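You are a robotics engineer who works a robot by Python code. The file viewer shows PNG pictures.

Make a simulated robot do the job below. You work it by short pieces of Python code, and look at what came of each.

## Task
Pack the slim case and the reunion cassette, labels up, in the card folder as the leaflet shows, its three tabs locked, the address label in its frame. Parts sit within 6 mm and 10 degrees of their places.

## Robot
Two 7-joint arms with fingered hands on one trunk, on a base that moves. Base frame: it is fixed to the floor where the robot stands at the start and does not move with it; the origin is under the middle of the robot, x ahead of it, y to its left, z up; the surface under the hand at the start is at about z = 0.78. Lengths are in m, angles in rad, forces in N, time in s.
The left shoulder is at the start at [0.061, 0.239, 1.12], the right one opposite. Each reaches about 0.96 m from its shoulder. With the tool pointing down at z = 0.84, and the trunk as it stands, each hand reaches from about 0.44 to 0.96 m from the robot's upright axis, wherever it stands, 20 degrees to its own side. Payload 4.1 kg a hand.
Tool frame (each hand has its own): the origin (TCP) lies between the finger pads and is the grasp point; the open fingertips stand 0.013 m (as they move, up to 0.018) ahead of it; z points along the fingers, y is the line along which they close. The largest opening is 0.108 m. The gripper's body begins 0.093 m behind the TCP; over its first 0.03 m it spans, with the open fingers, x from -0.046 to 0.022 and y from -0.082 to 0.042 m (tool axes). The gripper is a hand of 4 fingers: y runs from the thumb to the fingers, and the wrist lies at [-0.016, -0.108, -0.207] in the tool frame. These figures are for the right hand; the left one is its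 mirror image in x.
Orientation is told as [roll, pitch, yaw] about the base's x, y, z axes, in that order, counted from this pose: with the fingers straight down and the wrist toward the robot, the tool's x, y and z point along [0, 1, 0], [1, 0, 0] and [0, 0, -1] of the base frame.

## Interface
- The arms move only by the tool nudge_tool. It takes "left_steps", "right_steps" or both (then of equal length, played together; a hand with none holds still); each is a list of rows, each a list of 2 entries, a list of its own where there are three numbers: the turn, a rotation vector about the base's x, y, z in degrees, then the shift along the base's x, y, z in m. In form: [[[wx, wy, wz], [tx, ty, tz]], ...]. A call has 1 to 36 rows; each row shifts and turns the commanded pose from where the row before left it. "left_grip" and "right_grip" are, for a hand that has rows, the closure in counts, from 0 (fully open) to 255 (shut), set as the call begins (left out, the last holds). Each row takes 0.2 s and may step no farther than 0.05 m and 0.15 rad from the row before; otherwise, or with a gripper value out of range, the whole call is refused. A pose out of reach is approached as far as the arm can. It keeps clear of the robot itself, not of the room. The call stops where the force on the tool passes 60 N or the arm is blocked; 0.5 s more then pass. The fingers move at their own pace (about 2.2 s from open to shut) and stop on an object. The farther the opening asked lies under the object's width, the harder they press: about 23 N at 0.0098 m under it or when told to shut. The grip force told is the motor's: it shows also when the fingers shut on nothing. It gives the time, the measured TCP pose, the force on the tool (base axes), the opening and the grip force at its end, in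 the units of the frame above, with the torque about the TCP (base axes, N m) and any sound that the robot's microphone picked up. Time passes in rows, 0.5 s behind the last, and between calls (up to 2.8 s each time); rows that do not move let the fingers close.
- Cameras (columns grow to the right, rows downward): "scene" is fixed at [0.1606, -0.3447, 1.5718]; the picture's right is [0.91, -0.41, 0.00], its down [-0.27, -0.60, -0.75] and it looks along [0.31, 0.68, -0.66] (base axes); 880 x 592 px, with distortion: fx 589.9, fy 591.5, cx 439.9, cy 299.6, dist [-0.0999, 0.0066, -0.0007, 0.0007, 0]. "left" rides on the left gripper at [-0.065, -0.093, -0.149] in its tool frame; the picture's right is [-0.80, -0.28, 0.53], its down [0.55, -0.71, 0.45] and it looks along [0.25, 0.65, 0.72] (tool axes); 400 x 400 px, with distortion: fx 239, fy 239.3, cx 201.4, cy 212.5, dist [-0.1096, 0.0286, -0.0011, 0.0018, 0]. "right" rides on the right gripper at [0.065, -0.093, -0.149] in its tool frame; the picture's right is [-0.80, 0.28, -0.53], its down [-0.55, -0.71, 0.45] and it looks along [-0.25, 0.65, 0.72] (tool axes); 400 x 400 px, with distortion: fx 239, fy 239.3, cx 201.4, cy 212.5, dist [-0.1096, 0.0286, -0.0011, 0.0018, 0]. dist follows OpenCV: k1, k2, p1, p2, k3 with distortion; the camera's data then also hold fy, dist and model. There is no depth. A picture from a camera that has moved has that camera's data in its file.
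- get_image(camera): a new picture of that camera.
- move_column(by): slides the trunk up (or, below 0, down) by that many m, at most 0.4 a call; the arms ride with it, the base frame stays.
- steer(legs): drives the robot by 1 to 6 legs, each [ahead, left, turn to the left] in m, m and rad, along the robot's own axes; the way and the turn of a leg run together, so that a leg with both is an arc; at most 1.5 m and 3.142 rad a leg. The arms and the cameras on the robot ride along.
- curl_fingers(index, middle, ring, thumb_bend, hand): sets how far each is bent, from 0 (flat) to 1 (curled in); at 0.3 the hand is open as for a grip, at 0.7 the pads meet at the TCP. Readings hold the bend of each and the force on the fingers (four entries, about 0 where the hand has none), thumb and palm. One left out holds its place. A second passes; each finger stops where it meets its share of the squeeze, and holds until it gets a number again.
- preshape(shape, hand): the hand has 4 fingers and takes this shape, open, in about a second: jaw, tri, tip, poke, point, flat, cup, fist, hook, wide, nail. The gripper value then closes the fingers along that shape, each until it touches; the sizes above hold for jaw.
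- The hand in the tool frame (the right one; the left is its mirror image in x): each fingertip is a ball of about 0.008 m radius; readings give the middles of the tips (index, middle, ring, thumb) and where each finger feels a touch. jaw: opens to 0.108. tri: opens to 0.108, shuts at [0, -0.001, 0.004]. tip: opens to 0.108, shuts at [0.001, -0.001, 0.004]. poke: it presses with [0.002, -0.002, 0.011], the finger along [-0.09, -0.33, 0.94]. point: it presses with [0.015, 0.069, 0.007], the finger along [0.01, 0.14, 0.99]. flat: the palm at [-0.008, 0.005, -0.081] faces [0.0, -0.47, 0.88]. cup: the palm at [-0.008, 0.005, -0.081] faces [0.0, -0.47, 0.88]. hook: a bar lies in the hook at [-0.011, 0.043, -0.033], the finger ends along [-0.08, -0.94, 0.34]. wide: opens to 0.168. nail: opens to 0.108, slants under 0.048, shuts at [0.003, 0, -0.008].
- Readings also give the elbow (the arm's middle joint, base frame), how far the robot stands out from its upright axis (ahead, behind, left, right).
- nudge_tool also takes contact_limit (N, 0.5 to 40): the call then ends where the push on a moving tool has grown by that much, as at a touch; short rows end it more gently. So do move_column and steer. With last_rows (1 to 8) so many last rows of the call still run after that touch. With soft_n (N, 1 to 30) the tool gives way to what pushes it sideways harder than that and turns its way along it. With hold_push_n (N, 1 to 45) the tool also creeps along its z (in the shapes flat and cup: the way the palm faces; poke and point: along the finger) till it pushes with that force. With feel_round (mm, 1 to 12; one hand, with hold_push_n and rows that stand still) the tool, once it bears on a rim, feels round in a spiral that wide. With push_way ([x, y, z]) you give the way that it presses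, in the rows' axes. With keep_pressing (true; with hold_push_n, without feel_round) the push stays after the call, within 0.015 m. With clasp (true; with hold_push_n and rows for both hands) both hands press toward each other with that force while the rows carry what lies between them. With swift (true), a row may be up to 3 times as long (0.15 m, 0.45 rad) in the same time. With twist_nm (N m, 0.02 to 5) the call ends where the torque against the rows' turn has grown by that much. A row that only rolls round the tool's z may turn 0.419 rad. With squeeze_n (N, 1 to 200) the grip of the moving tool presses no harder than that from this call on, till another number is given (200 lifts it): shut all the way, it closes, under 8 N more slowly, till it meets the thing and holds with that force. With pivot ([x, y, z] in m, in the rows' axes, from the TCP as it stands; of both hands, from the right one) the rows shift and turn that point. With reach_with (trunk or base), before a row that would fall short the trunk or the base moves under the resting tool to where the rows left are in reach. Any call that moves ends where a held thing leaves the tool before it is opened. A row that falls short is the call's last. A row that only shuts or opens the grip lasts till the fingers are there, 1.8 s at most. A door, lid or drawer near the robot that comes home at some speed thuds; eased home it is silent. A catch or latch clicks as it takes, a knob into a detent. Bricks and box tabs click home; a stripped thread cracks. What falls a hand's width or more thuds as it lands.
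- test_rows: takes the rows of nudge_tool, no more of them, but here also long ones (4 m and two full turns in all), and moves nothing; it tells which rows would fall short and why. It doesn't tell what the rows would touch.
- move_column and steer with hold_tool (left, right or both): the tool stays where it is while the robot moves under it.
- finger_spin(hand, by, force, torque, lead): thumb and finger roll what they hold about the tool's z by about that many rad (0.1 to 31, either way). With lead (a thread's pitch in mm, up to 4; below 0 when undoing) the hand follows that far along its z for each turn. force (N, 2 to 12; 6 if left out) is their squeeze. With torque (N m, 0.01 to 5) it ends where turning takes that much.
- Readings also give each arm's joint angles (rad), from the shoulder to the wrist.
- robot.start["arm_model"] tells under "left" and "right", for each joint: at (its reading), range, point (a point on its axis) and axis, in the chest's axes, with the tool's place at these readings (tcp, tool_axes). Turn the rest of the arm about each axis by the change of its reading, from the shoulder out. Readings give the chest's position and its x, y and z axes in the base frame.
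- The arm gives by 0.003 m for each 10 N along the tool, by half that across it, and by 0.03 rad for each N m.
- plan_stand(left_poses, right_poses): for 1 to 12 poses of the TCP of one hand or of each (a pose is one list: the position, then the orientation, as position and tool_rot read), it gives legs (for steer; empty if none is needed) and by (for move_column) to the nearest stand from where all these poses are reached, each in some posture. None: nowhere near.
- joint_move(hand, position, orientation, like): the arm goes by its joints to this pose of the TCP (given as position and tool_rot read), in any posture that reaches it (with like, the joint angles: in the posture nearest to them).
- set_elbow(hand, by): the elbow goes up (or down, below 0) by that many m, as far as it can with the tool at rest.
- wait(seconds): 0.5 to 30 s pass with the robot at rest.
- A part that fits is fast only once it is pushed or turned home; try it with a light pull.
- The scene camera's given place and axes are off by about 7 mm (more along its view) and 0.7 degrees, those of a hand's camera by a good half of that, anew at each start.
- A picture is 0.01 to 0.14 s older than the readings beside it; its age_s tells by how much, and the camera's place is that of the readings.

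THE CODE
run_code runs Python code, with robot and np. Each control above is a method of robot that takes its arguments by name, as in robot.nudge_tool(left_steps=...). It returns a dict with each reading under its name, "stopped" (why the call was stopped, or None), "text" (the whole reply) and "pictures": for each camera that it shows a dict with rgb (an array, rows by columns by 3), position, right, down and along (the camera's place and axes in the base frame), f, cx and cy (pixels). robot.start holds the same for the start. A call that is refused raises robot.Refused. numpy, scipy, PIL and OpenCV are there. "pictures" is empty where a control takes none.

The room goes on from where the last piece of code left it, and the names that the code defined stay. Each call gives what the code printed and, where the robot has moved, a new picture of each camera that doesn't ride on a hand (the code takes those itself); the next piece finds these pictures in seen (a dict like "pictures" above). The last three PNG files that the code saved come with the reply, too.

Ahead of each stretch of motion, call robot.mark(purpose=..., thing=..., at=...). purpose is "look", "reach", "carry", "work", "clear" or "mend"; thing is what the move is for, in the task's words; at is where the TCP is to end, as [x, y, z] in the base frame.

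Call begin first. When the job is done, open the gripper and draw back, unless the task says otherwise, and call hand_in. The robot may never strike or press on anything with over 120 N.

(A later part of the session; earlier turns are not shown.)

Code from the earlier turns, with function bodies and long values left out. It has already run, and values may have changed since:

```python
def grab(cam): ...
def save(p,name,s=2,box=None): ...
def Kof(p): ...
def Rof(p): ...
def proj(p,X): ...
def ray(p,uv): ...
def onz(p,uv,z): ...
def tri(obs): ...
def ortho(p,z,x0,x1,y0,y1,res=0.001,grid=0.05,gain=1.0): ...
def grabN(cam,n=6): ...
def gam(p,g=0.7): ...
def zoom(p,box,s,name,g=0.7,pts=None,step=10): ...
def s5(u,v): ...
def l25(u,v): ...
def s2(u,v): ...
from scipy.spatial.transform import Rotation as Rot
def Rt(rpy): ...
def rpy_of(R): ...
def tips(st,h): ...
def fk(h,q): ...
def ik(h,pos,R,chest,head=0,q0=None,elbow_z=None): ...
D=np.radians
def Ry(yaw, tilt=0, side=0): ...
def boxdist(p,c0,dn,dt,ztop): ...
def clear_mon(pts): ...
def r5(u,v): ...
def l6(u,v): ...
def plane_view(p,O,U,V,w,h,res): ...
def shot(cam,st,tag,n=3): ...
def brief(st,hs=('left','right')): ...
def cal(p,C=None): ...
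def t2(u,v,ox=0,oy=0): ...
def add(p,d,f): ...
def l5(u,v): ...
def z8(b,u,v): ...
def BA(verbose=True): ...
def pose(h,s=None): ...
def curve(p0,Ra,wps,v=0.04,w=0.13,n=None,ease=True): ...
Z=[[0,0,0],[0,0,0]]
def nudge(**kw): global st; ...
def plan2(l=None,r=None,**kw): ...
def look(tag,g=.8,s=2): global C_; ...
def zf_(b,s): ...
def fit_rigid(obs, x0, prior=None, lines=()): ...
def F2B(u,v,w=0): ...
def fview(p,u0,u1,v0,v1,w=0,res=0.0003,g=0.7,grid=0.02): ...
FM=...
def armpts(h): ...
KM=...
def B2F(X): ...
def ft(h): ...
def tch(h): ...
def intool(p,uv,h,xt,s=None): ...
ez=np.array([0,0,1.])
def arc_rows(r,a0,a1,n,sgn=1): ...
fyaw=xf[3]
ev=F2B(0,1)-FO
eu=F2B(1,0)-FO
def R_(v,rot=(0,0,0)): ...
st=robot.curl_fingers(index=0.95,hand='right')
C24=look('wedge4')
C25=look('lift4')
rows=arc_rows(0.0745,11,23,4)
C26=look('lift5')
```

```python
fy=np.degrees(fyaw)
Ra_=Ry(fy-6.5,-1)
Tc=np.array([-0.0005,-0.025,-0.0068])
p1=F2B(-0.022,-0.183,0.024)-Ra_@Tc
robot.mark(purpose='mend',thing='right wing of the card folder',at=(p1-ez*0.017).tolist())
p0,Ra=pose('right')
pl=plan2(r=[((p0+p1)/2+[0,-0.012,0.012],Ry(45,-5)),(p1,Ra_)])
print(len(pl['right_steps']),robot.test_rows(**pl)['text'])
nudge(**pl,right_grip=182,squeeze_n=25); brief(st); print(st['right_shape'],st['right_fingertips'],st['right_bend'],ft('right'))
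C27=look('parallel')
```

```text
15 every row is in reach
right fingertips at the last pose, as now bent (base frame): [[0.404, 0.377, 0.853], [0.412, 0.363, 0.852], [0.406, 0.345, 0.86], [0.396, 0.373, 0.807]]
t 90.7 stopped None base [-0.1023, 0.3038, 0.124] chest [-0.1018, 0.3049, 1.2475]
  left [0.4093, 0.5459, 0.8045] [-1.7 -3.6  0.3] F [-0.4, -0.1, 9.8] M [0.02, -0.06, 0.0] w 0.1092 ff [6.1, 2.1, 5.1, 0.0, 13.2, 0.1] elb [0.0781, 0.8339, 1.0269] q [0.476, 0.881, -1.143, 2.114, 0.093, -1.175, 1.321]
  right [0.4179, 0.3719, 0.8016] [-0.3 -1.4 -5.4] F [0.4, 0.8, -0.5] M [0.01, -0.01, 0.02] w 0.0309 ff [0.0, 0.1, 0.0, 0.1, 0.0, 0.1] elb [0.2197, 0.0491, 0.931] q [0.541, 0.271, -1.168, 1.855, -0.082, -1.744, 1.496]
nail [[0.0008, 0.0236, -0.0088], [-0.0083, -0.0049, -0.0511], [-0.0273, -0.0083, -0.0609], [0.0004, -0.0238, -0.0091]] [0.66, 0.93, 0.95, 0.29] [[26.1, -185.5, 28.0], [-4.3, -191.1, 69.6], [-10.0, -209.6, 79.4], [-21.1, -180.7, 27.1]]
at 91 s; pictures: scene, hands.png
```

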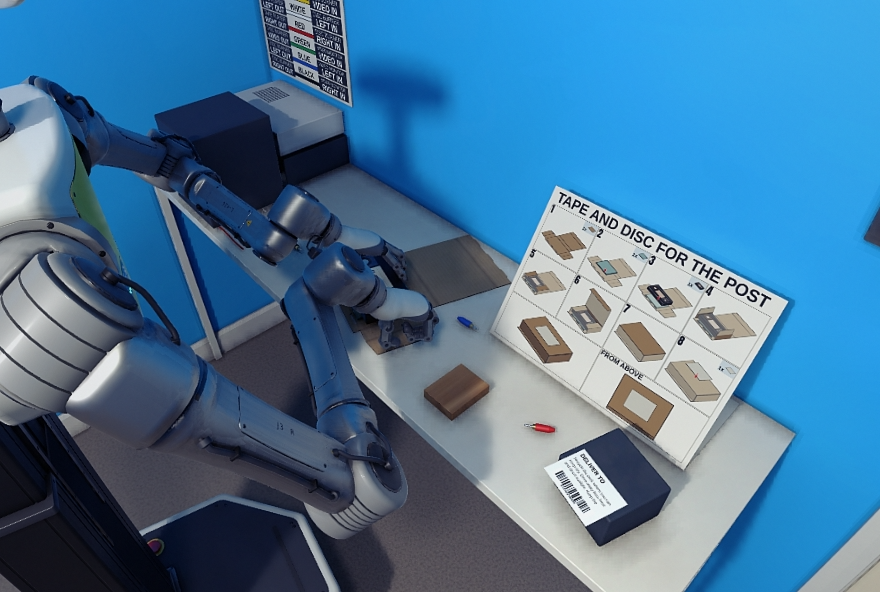

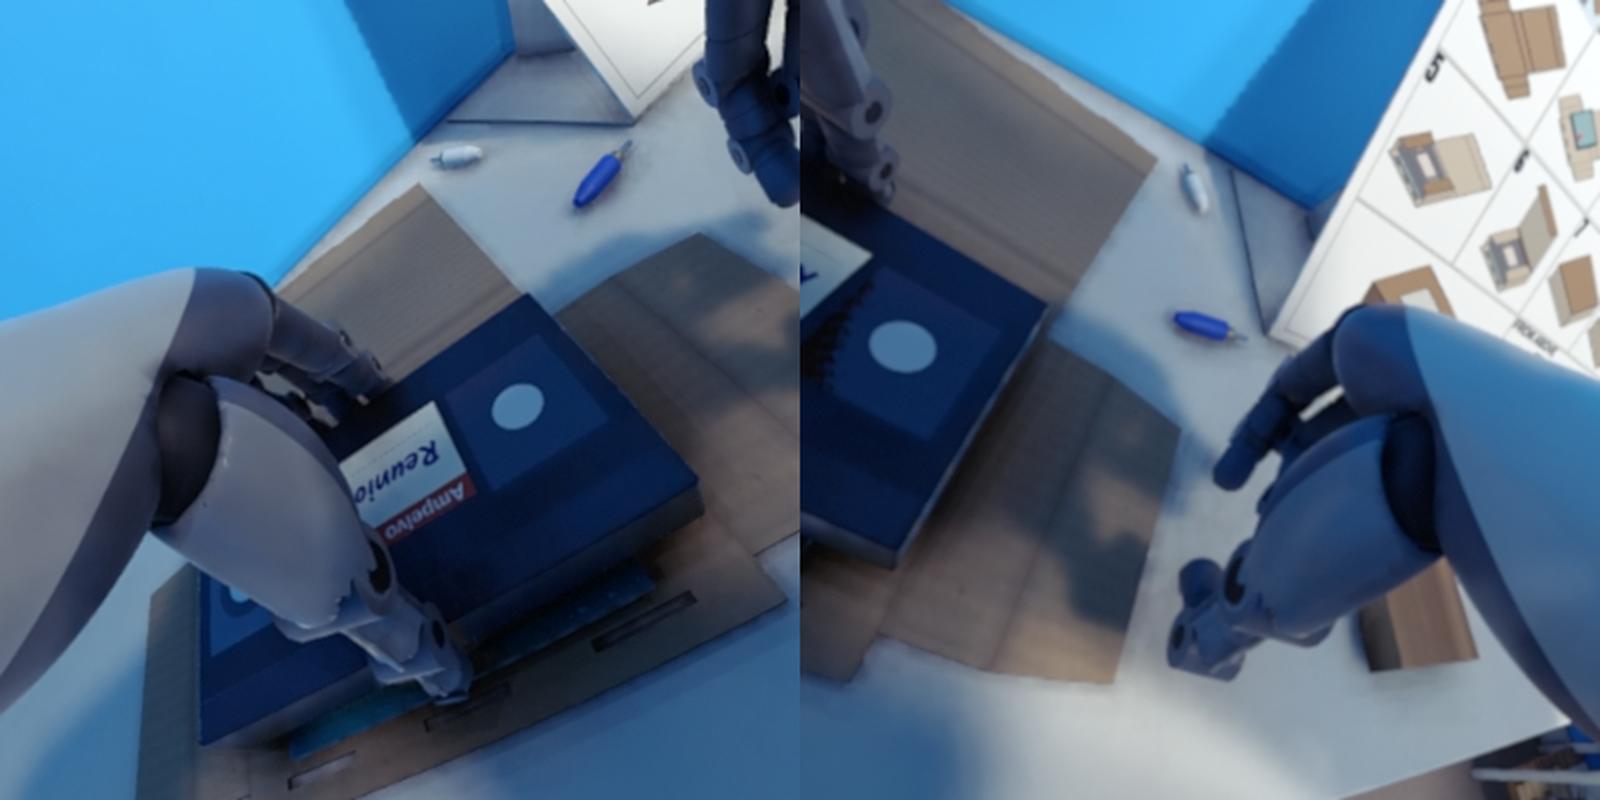

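```python
nudge(right_steps=[R_(-ez*0.005)]*3+[R_(-ez*0.0015)]*7,contact_limit=2); brief(st,['right']); print(ft('right'),tch('right'))
robot.mark(purpose='work',thing='right wing of the card folder',at=(np.array(st['right_position'])+ev*0.006).tolist())
nudge(right_steps=[R_(ev*0.0015)]*4+[Z]*2,hold_push_n=2,push_way=[0,0,-1]); brief(st); print(st['right_mean force'],st['right_fingertips'],ft('right'),tch('right'))
C28=look('wedge5')
zoom(C28['right'],(100,170,280,360),6,'a.png',g=.5,pts=proj(cal(C28['right']),[F2B(*FM[k]) for k in FM]))
```

```text
t 92.8 stopped stopped in row 8 (right hand): the force on the tool changed by as much as was asked; the commanded pose now lies on the row's line, as far along as the tool got base [-0.1023, 0.3038, 0.124] chest [-0.1021, 0.3049, 1.2475]
  right [0.4186, 0.3709, 0.7811] [ 0.1 -1.3 -5.5] F [-0.9, 0.4, -0.4] M [-0.03, 0.02, 0.06] w 0.031 ff [0.0, 0.0, 0.0, 0.1, 0.4, 0.0] elb [0.2099, 0.0451, 0.9289] q [0.52, 0.269, -1.178, 1.81, -0.099, -1.693, 1.508]
[[26.7, -186.6, 7.4], [-3.6, -192.4, 49.1], [-9.3, -210.9, 58.8], [-20.4, -181.8, 6.7]] [None, None, None, [-16.1, -178.4, -3.4]]
t 94.5 stopped None base [-0.1023, 0.3038, 0.124] chest [-0.102, 0.3047, 1.2475]
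  left [0.4092, 0.5462, 0.8051] [-1.8 -4.1  0.5] F [-1.0, 0.1, 10.2] M [-0.01, -0.23, -0.02] w 0.1082 ff [6.5, 2.3, 4.0, 0.1, 11.5, 0.1] elb [0.0758, 0.8328, 1.0264] q [0.471, 0.88, -1.141, 2.11, 0.082, -1.168, 1.325]
  right [0.4184, 0.3762, 0.7807] [ 0.1 -1.3 -5.5] F [-0.2, -1.4, 1.2] M [0.01, 0.07, 0.01] w 0.031 ff [0.1, 0.0, 0.0, 0.0, 1.9, 0.0] elb [0.2104, 0.0532, 0.9261] q [0.525, 0.255, -1.18, 1.796, -0.101, -1.695, 1.508]
[0.17, -1.24, 1.97] [[0.0008, 0.0236, -0.0088], [-0.0083, -0.0049, -0.0511], [-0.0273, -0.0083, -0.0609], [0.0004, -0.0238, -0.0091]] [[26.6, -181.3, 7.0], [-3.7, -187.1, 48.7], [-9.4, -205.6, 58.4], [-20.5, -176.5, 6.3]] [None, None, None, [-16.8, -173.1, -2.6]]
at 95 s; pictures: scene, hands.png, a.png
```

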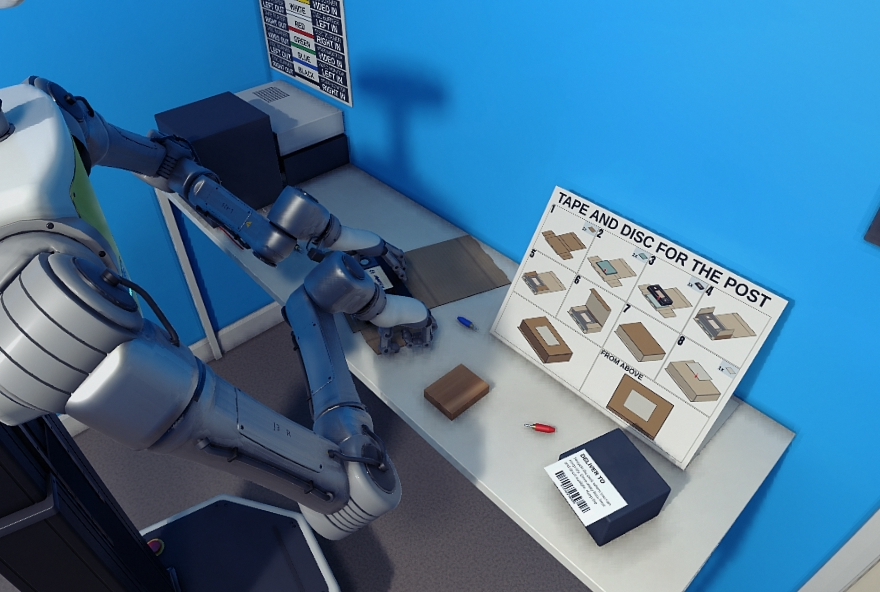

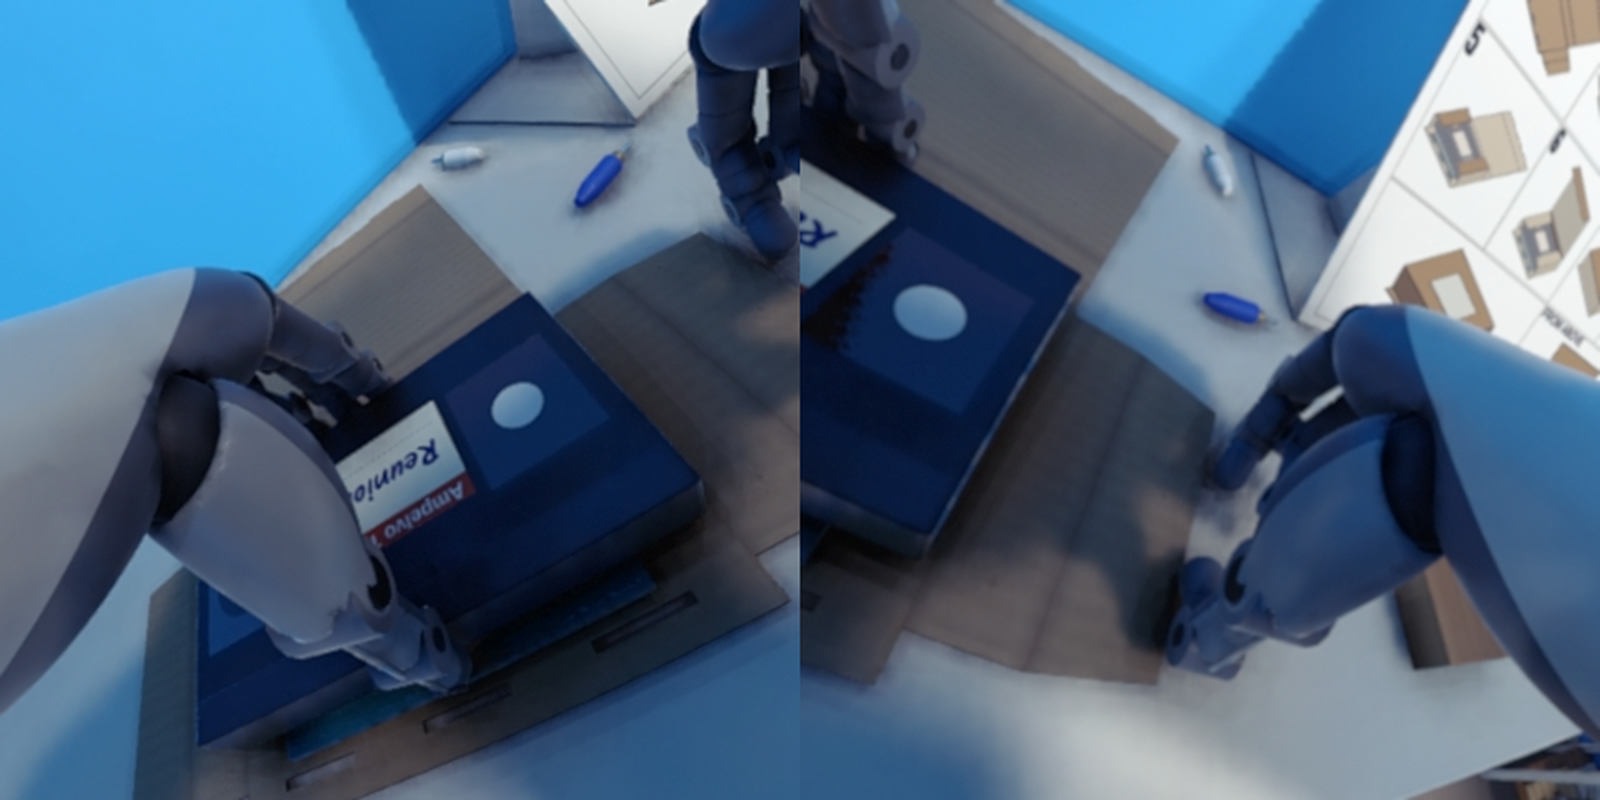

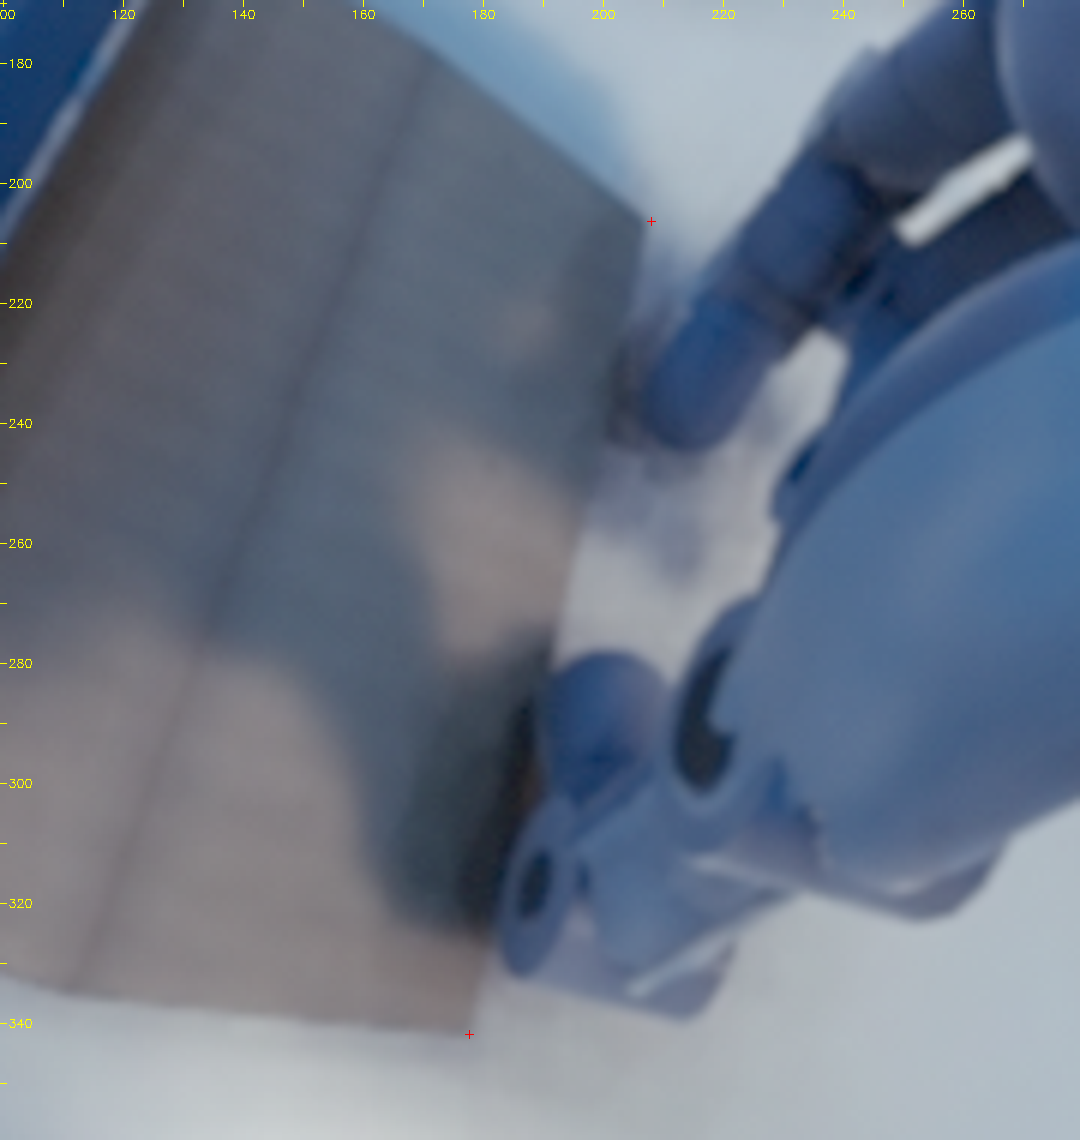

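```python
nudge(right_steps=[R_(ev*0.001)]*4+[Z]*2,hold_push_n=2,push_way=[0,0,-1]); brief(st); print(st['right_mean force'],st['right_fingertips'],ft('right'),tch('right'))
```

```text
t 96.2 stopped None base [-0.1023, 0.3038, 0.124] chest [-0.1011, 0.3037, 1.2487]
  left [0.4091, 0.5462, 0.8054] [-1.8 -3.8  0.3] F [-1.1, 0.5, 11.6] M [0.0, -0.2, -0.04] w 0.109 ff [7.3, 2.0, 4.6, 0.0, 13.8, 0.1] elb [0.0792, 0.8319, 1.0256] q [0.475, 0.881, -1.141, 2.112, 0.089, -1.169, 1.321]
  right [0.4172, 0.378, 0.7815] [-0.3 -1.3 -5.3] F [1.1, -6.1, 1.3] M [-0.02, 0.03, 0.11] w 0.0309 ff [0.0, 0.0, 0.0, 0.1, 6.6, 0.0] elb [0.2097, 0.0538, 0.9282] q [0.527, 0.25, -1.18, 1.792, -0.099, -1.696, 1.504]
[-0.17, -6.38, 2.14] [[0.0008, 0.0236, -0.0088], [-0.0083, -0.0049, -0.0511], [-0.0273, -0.0083, -0.0609], [0.0004, -0.0238, -0.0091]] [[25.5, -179.4, 7.8], [-4.8, -185.0, 49.5], [-10.4, -203.4, 59.4], [-21.7, -174.7, 7.0]] [None, None, None, [-18.6, -171.2, -2.1]]
at 96 s; pictures: scene
```

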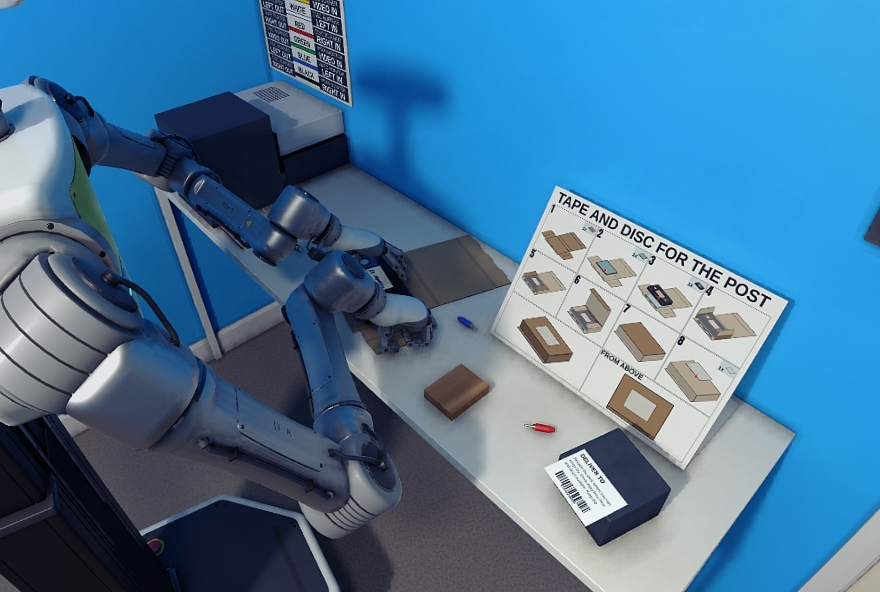

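```python
def rot_rows(h,pivot,rotvec_deg,shift=(0,0,0),n=3,start=None):
    p0,Ra=start or pose(h); rows=[]; pprev=p0
    for i in range(1,n+1):
        dR=Rot.from_rotvec(D(np.array(rotvec_deg))*i/n)
        p=np.array(pivot)+dR.apply(p0-pivot)+np.array(shift)*i/n
        rows.append([(np.array(rotvec_deg)/n).tolist(),(p-pprev).tolist()]); pprev=p
    return rows
T=tips(st,'right'); piv=T[0]-ez*0.009-eu*0.003
rows=[R_(ez*0.0015)]+rot_rows('right',piv,ev*12,shift=ev*0.0005,n=4)
nudge(right_steps=rows+[Z]*2); brief(st); print(st['right_mean force'],st['right_fingertips'],ft('right'),tch('right'))
C29=look('rock')
zoom(C29['right'],(80,150,280,370),5.5,'a.png',g=.5,pts=proj(cal(C29['right']),[F2B(*FM[k]) for k in FM]))
```

```text
t 98.1 stopped None base [-0.1023, 0.3038, 0.124] chest [-0.101, 0.3042, 1.2487]
  left [0.409, 0.5466, 0.8048] [-1.8 -4.1  0.3] F [1.7, 2.2, 8.3] M [-0.01, -0.31, -0.05] w 0.1074 ff [7.5, 2.3, 4.7, 0.0, 11.7, 0.0] elb [0.0746, 0.8284, 1.0253] q [0.469, 0.881, -1.141, 2.11, 0.08, -1.168, 1.323]
  right [0.4186, 0.3794, 0.7859] [-1.7 10.3 -5.4] F [-1.8, -4.0, 0.4] M [0.07, 0.01, 0.07] w 0.0319 ff [0.2, 0.0, 0.0, 0.1, 4.0, 0.1] elb [0.2236, 0.067, 0.936] q [0.56, 0.213, -1.056, 1.773, 0.122, -1.766, 1.401]
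[-1.01, -3.88, -0.16] [[0.0008, 0.0236, -0.0088], [-0.0083, -0.0049, -0.0511], [-0.0273, -0.0083, -0.0609], [-0.0002, -0.0248, -0.0093]] [[28.3, -178.0, 7.3], [7.1, -183.6, 54.3], [3.5, -202.0, 65.1], [-19.1, -173.7, 16.5]] [None, None, None, [-16.4, -169.8, 6.7]]
at 98 s; pictures: scene, hands.png, a.png
```

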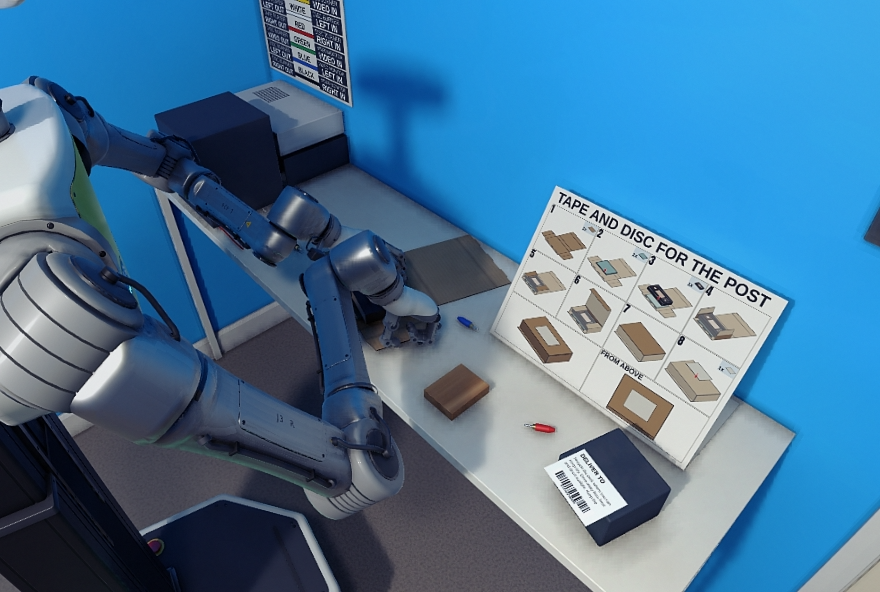

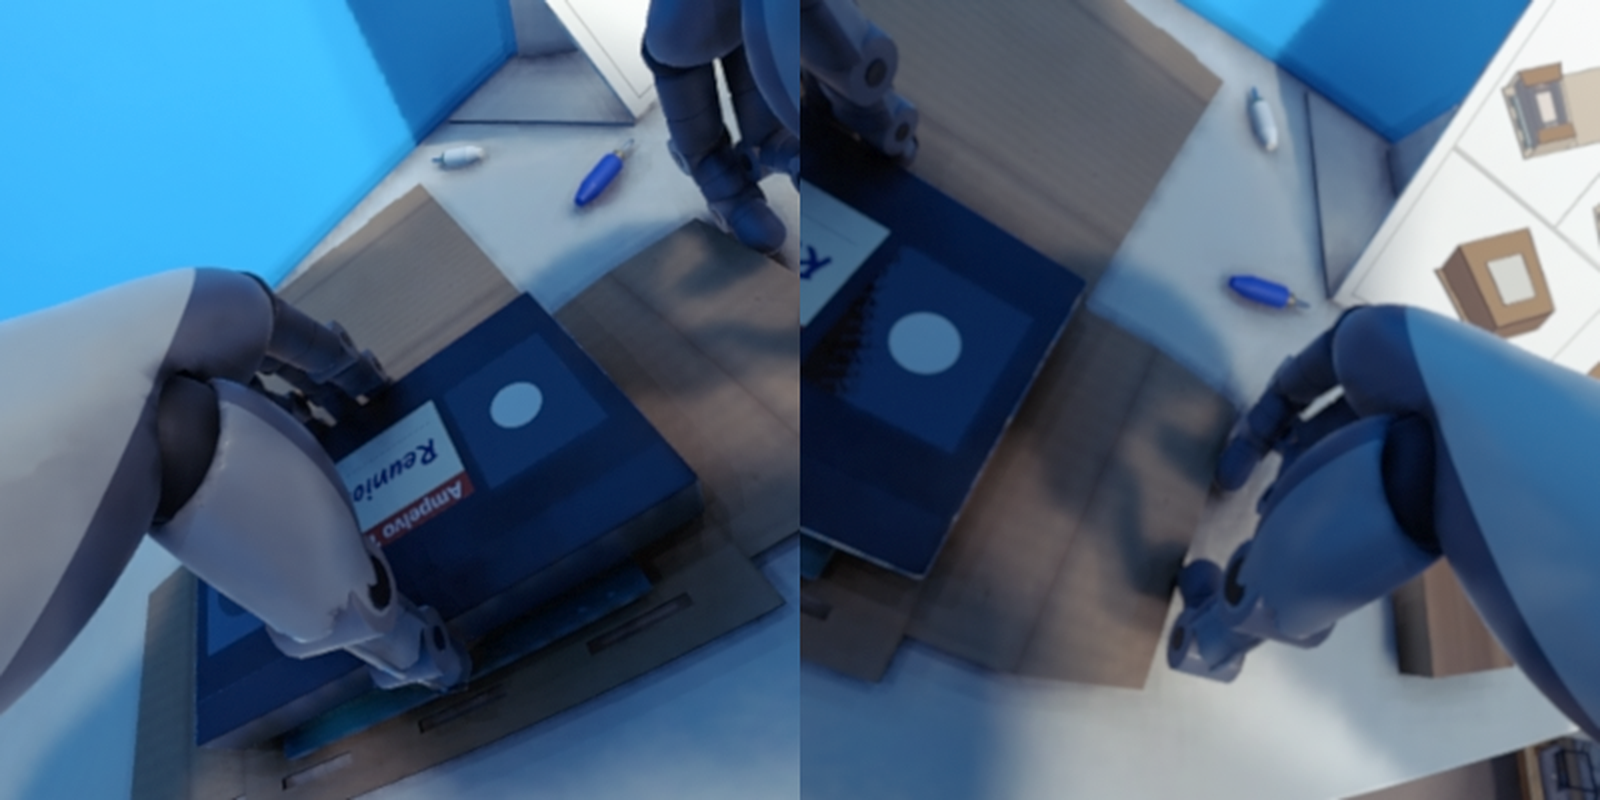

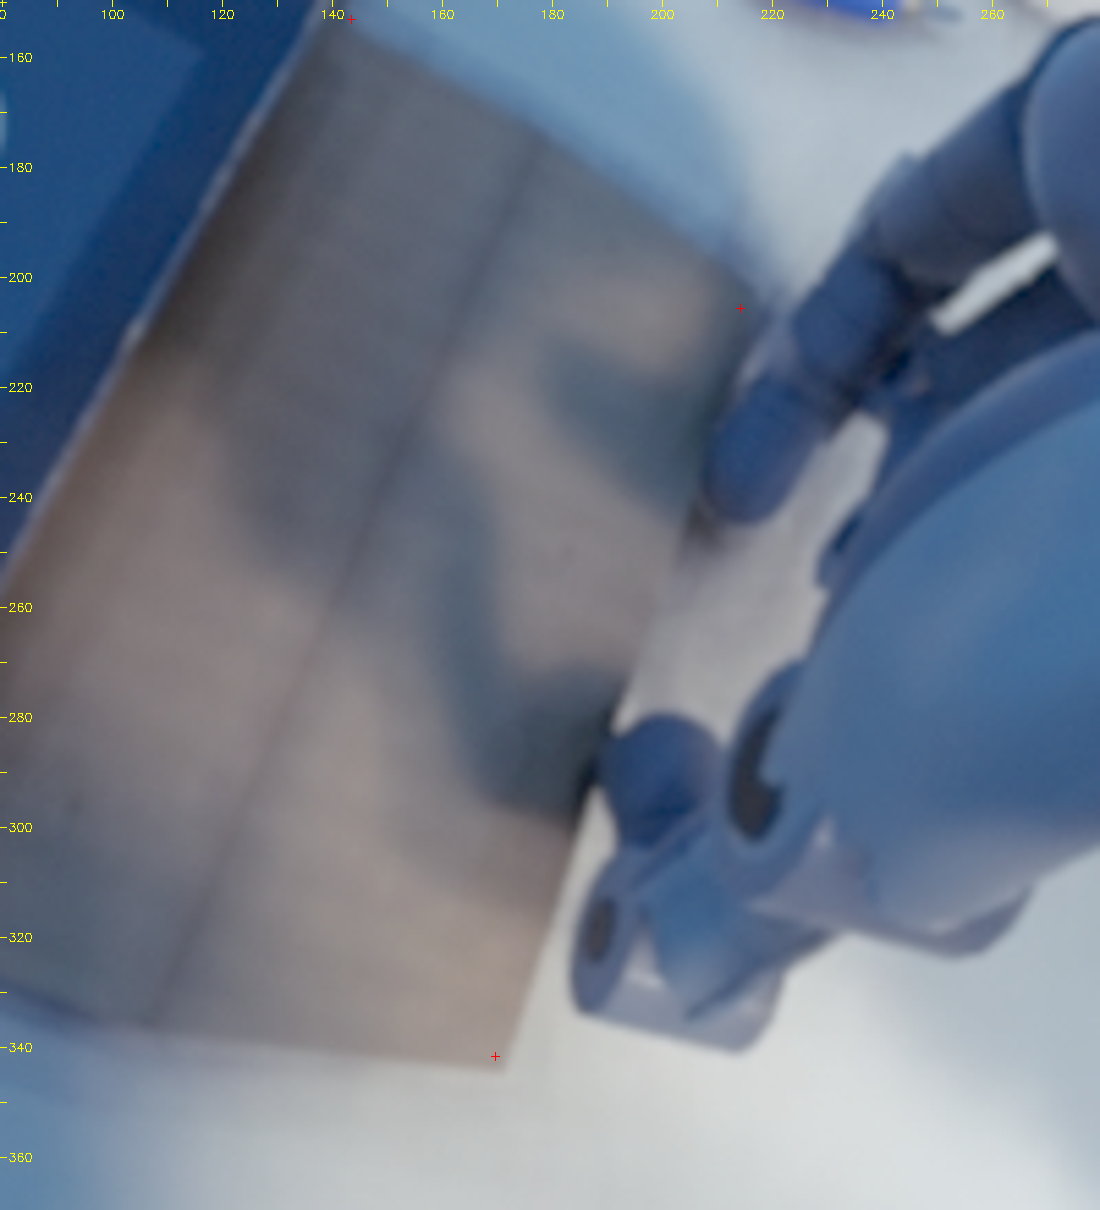

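```python
T=tips(st,'right'); piv=T[0]
rows=[R_(ev*0.0008)]+rot_rows('right',piv,ez*6,shift=ev*0.0004,n=3)
nudge(right_steps=rows+[Z]*2); brief(st); print(st['right_mean force'],st['right_fingertips'],ft('right'),tch('right'))
C30=look('handover')
zoom(C30['right'],(80,150,280,370),5.5,'a.png',g=.5,pts=proj(cal(C30['right']),[F2B(*FM[k]) for k in FM]))
```

```text
t 99.8 stopped None base [-0.1023, 0.3038, 0.124] chest [-0.1008, 0.3046, 1.2483]
  left [0.4099, 0.5465, 0.8046] [-1.7 -4.1  0.4] F [1.5, 1.7, 9.0] M [0.0, -0.32, -0.03] w 0.108 ff [7.3, 2.3, 4.3, 0.0, 11.5, 0.0] elb [0.0777, 0.833, 1.0233] q [0.469, 0.88, -1.141, 2.11, 0.08, -1.169, 1.323]
  right [0.4189, 0.379, 0.7873] [-1.9 10.7  0.2] F [-0.7, -3.4, -0.6] M [-0.01, 0.0, -0.03] w 0.0303 ff [2.3, 0.0, 0.0, 0.1, 0.0, 0.0] elb [0.2278, 0.0613, 0.9369] q [0.569, 0.239, -1.065, 1.792, 0.155, -1.726, 1.33]
[-0.13, -2.49, -0.19] [[0.001, 0.0235, -0.0064], [-0.0083, -0.0049, -0.0511], [-0.0273, -0.0083, -0.0609], [0.0004, -0.0225, -0.0088]] [[28.1, -175.8, 6.2], [8.5, -183.3, 55.7], [6.9, -202.0, 66.6], [-16.6, -175.8, 17.1]] [[29.4, -169.6, 6.0], None, None, None]
at 100 s; pictures: scene, hands.png, a.png
```

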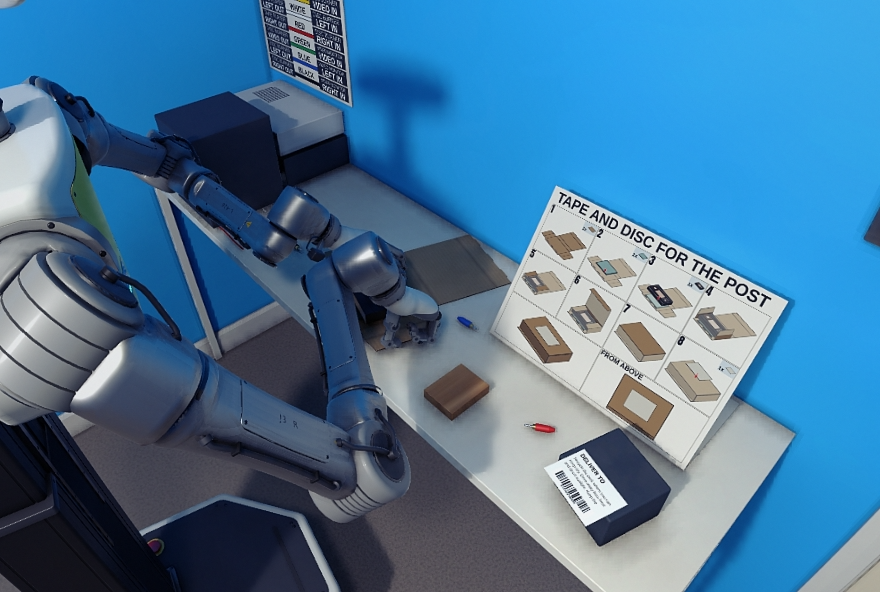

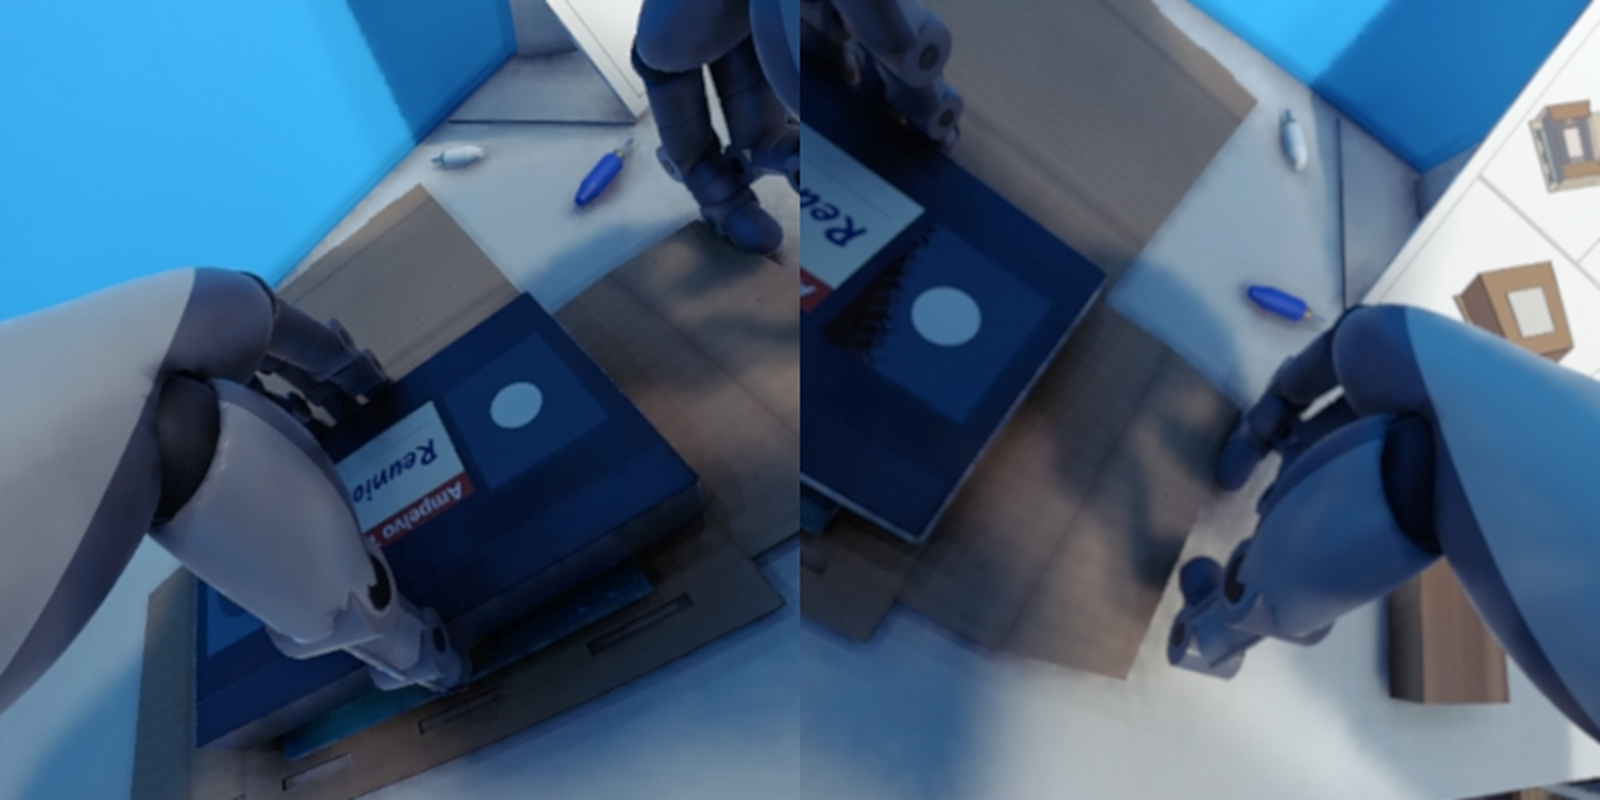

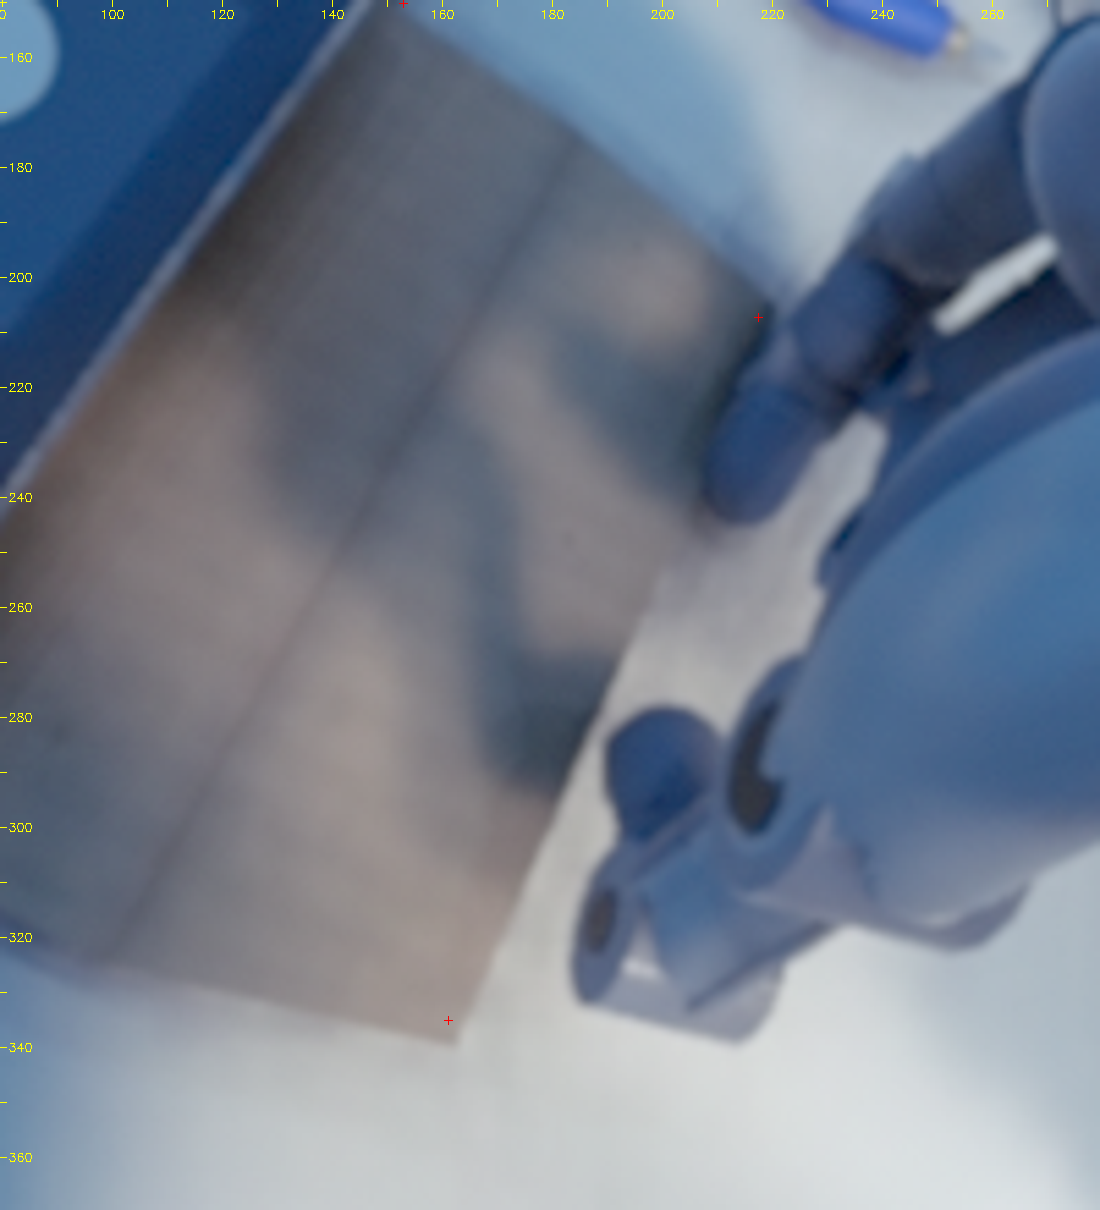

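```python
def carry_rows(h,pt0,pts,dRs):
    """move the material point pt0 of the hand through pts while turning by dRs (cumulative rotations)"""
    p0,Ra=pose(h); rows=[]; pp=p0; rp=Rot.identity()
    for X,dR in zip(pts,dRs):
        p=X+dR.apply(p0-pt0); rows.append([np.degrees((dR*rp.inv()).as_rotvec()).tolist(),(p-pp).tolist()]); pp=p; rp=dR
    return rows
def rv(a,deg): return Rot.from_rotvec(np.array(a)*D(deg))
c0=F2B(*(np.array(tch('right')[0])/1000)); cf=B2F(c0)[0]
hv=-0.096; r0=np.hypot(cf[1]-hv,cf[2]+0.001); a0=np.degrees(np.arctan2(cf[2]+0.001,hv-cf[1])); print(r0,a0)
pts=[];dRs=[]
for s in np.linspace(0,1,7)[1:]:
    a=D(a0+(28-a0)*s); r=r0-0.0015*s
    pts.append(F2B(cf[0],hv-r*np.cos(a),r*np.sin(a)-0.001))
    dRs.append(rv(eu,29*s)*rv(ev,-11*s**1.5)*rv(ez,3.5*min(1,2*s)))
rows=carry_rows('right',c0,pts,dRs); print(robot.test_rows(right_steps=rows)['text'])
nudge(right_steps=rows+[Z]*2); brief(st); print(st['right_mean force'],st['right_fingertips'],ft('right'),tch('right'))
C31=look('raise1')
```

```text
0.07393213103921728 5.432984534314181
every row is in reach
right fingertips at the last pose, as now bent (base frame): [[0.443, 0.391, 0.813], [0.416, 0.361, 0.847], [0.413, 0.341, 0.847], [0.397, 0.387, 0.813]]
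t 101.9 stopped None base [-0.1023, 0.3038, 0.124] chest [-0.1017, 0.3043, 1.2473]
  left [0.41, 0.5465, 0.8045] [-1.7 -4.1  0.4] F [0.5, 1.4, 11.7] M [-0.01, -0.32, -0.02] w 0.108 ff [7.4, 2.2, 3.8, 0.0, 11.5, 0.0] elb [0.0777, 0.833, 1.0233] q [0.471, 0.88, -1.141, 2.108, 0.08, -1.169, 1.323]
  right [0.4197, 0.3914, 0.8059] [26.7 -1.7  3.3] F [0.1, 0.5, 0.6] M [0.03, 0.03, 0.0] w 0.0298 ff [0.0, 0.1, 0.0, 0.0, 0.0, 0.0] elb [0.1507, -0.0152, 0.9077] q [0.323, 0.368, -0.979, 1.953, -0.051, -1.173, 1.431]
[0.1, 0.21, 0.27] [[0.001, 0.0235, -0.0064], [-0.0083, -0.0049, -0.0511], [-0.0273, -0.0083, -0.0609], [0.0001, -0.0242, -0.0092]] [[28.2, -165.3, 29.8], [-0.1, -194.9, 64.7], [-2.6, -216.4, 64.8], [-19.4, -169.4, 30.4]] []
at 102 s; pictures: scene, hands.png
```

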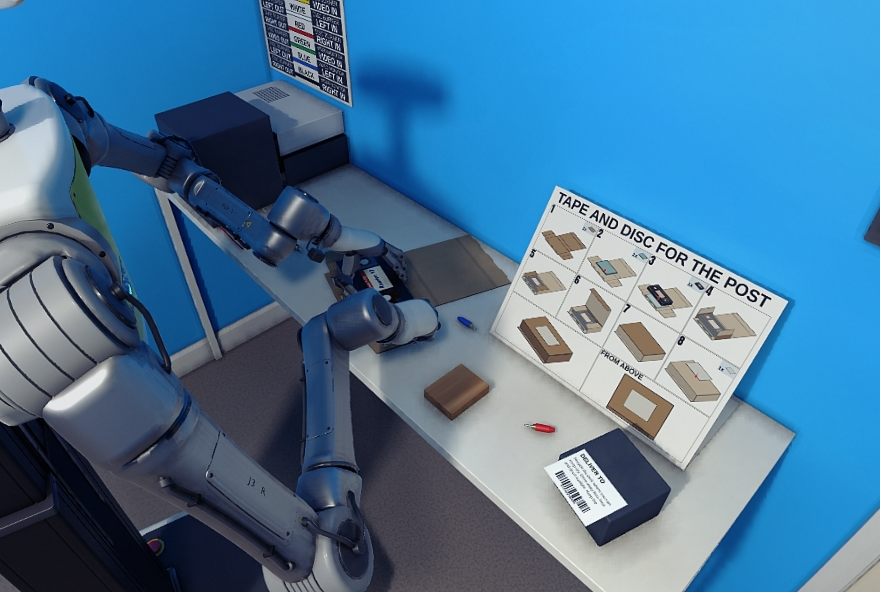

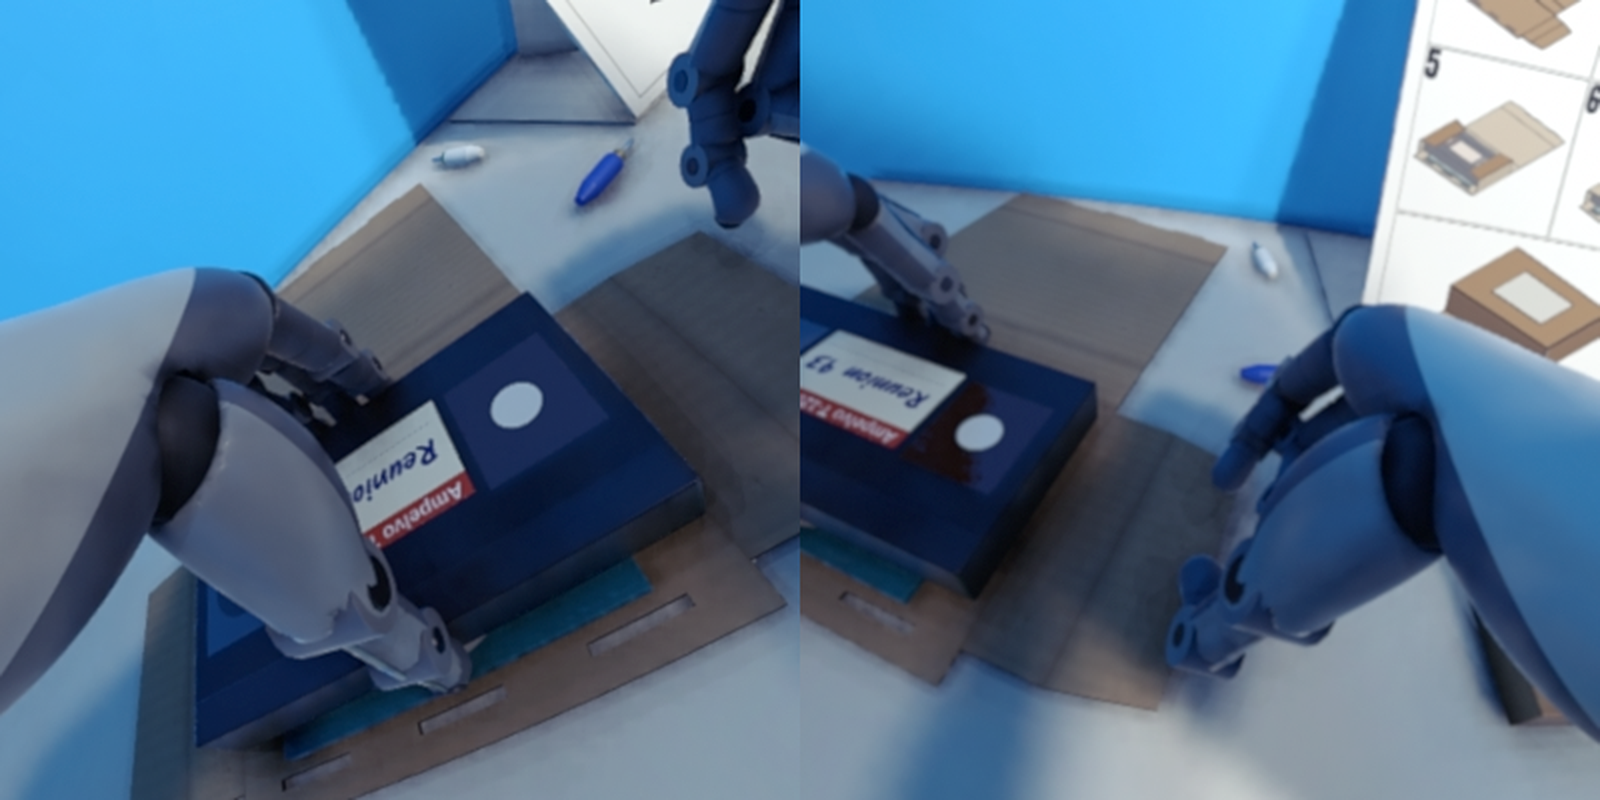

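```python
Ra_=Ry(fy-6.5,-1)
Tc=np.array([0.0004,-0.0238,-0.009])
p1=F2B(-0.034,-0.179,0.012)-Ra_@Tc
robot.mark(purpose='mend',thing='right wing of the card folder',at=(p1-ez*0.006).tolist())
nudge(**plan2(r=[(p1+ez*0.012,Ry(fy-4,-1,8)),(p1,Ra_)])); print(ft('right'))
nudge(right_steps=[R_(-ez*0.0015)]*7,contact_limit=2); brief(st,['right']); print(ft('right'),tch('right'))
robot.mark(purpose='work',thing='right wing of the card folder',at=(np.array(st['right_position'])+ev*0.006).tolist())
d=(-0.1735-B2F(tips(st,'right')[3])[0][1])+0.0022; print(d)
nudge(right_steps=[R_(ev*d/6)]*6+[Z]*2,hold_push_n=2,push_way=[0,0,-1]); brief(st); print(st['right_mean force'],ft('right'),tch('right'))
C32=look('wedge6')
zoom(C32['left'],(50,50,400,400),3.5,'a.png',g=.5,pts=proj(cal(C32['left']),[F2B(*KM[k][:2],0.029+KM[k][2]) for k in KM]+[F2B(*FM[k]) for k in FM]))
```

```text
[[12.9, -183.1, 11.0], [-17.1, -189.0, 55.2], [-22.8, -207.5, 65.0], [-34.6, -178.5, 13.0]]
t 105.1 stopped stopped in row 6 (right hand): the force on the tool changed by as much as was asked; the commanded pose now lies on the row's line, as far along as the tool got base [-0.1023, 0.3038, 0.124] chest [-0.1008, 0.3043, 1.2502]
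  right [0.4038, 0.3747, 0.781] [ 0.  -1.  -5.7] F [-0.7, 0.1, -0.6] M [-0.03, 0.01, 0.0] w 0.0297 ff [0.0, 0.0, 0.0, 0.0, 0.0, 0.1] elb [0.1787, 0.0591, 0.9084] q [0.435, 0.208, -1.11, 1.812, -0.187, -1.702, 1.414]
[[12.0, -182.5, 4.8], [-18.0, -188.4, 49.0], [-23.7, -206.8, 58.8], [-35.5, -177.9, 6.8]] []
0.006604551357130388
t 107.2 stopped None base [-0.1023, 0.3038, 0.124] chest [-0.101, 0.3032, 1.2479]
  left [0.4099, 0.5464, 0.8043] [-1.9 -4.   0.5] F [1.2, 1.6, 10.2] M [-0.01, -0.24, -0.01] w 0.108 ff [6.6, 2.5, 4.2, 0.0, 10.8, 0.0] elb [0.0763, 0.833, 1.0255] q [0.469, 0.88, -1.141, 2.107, 0.082, -1.166, 1.323]
  right [0.4046, 0.3799, 0.7811] [-0.1 -1.  -5.5] F [0.0, -5.7, 2.1] M [0.0, 0.02, 0.11] w 0.0307 ff [0.5, 0.0, 0.0, 0.0, 5.4, 0.1] elb [0.1817, 0.0652, 0.9102] q [0.44, 0.194, -1.114, 1.798, -0.188, -1.702, 1.414]
[-0.38, -4.77, 2.59] [[12.9, -177.2, 4.9], [-17.1, -183.2, 49.1], [-22.8, -201.6, 58.9], [-34.6, -172.8, 6.9]] [[11.6, -173.4, -2.2], None, None, [-33.2, -168.9, -1.7]]
at 107 s; pictures: scene, hands.png, a.png
```

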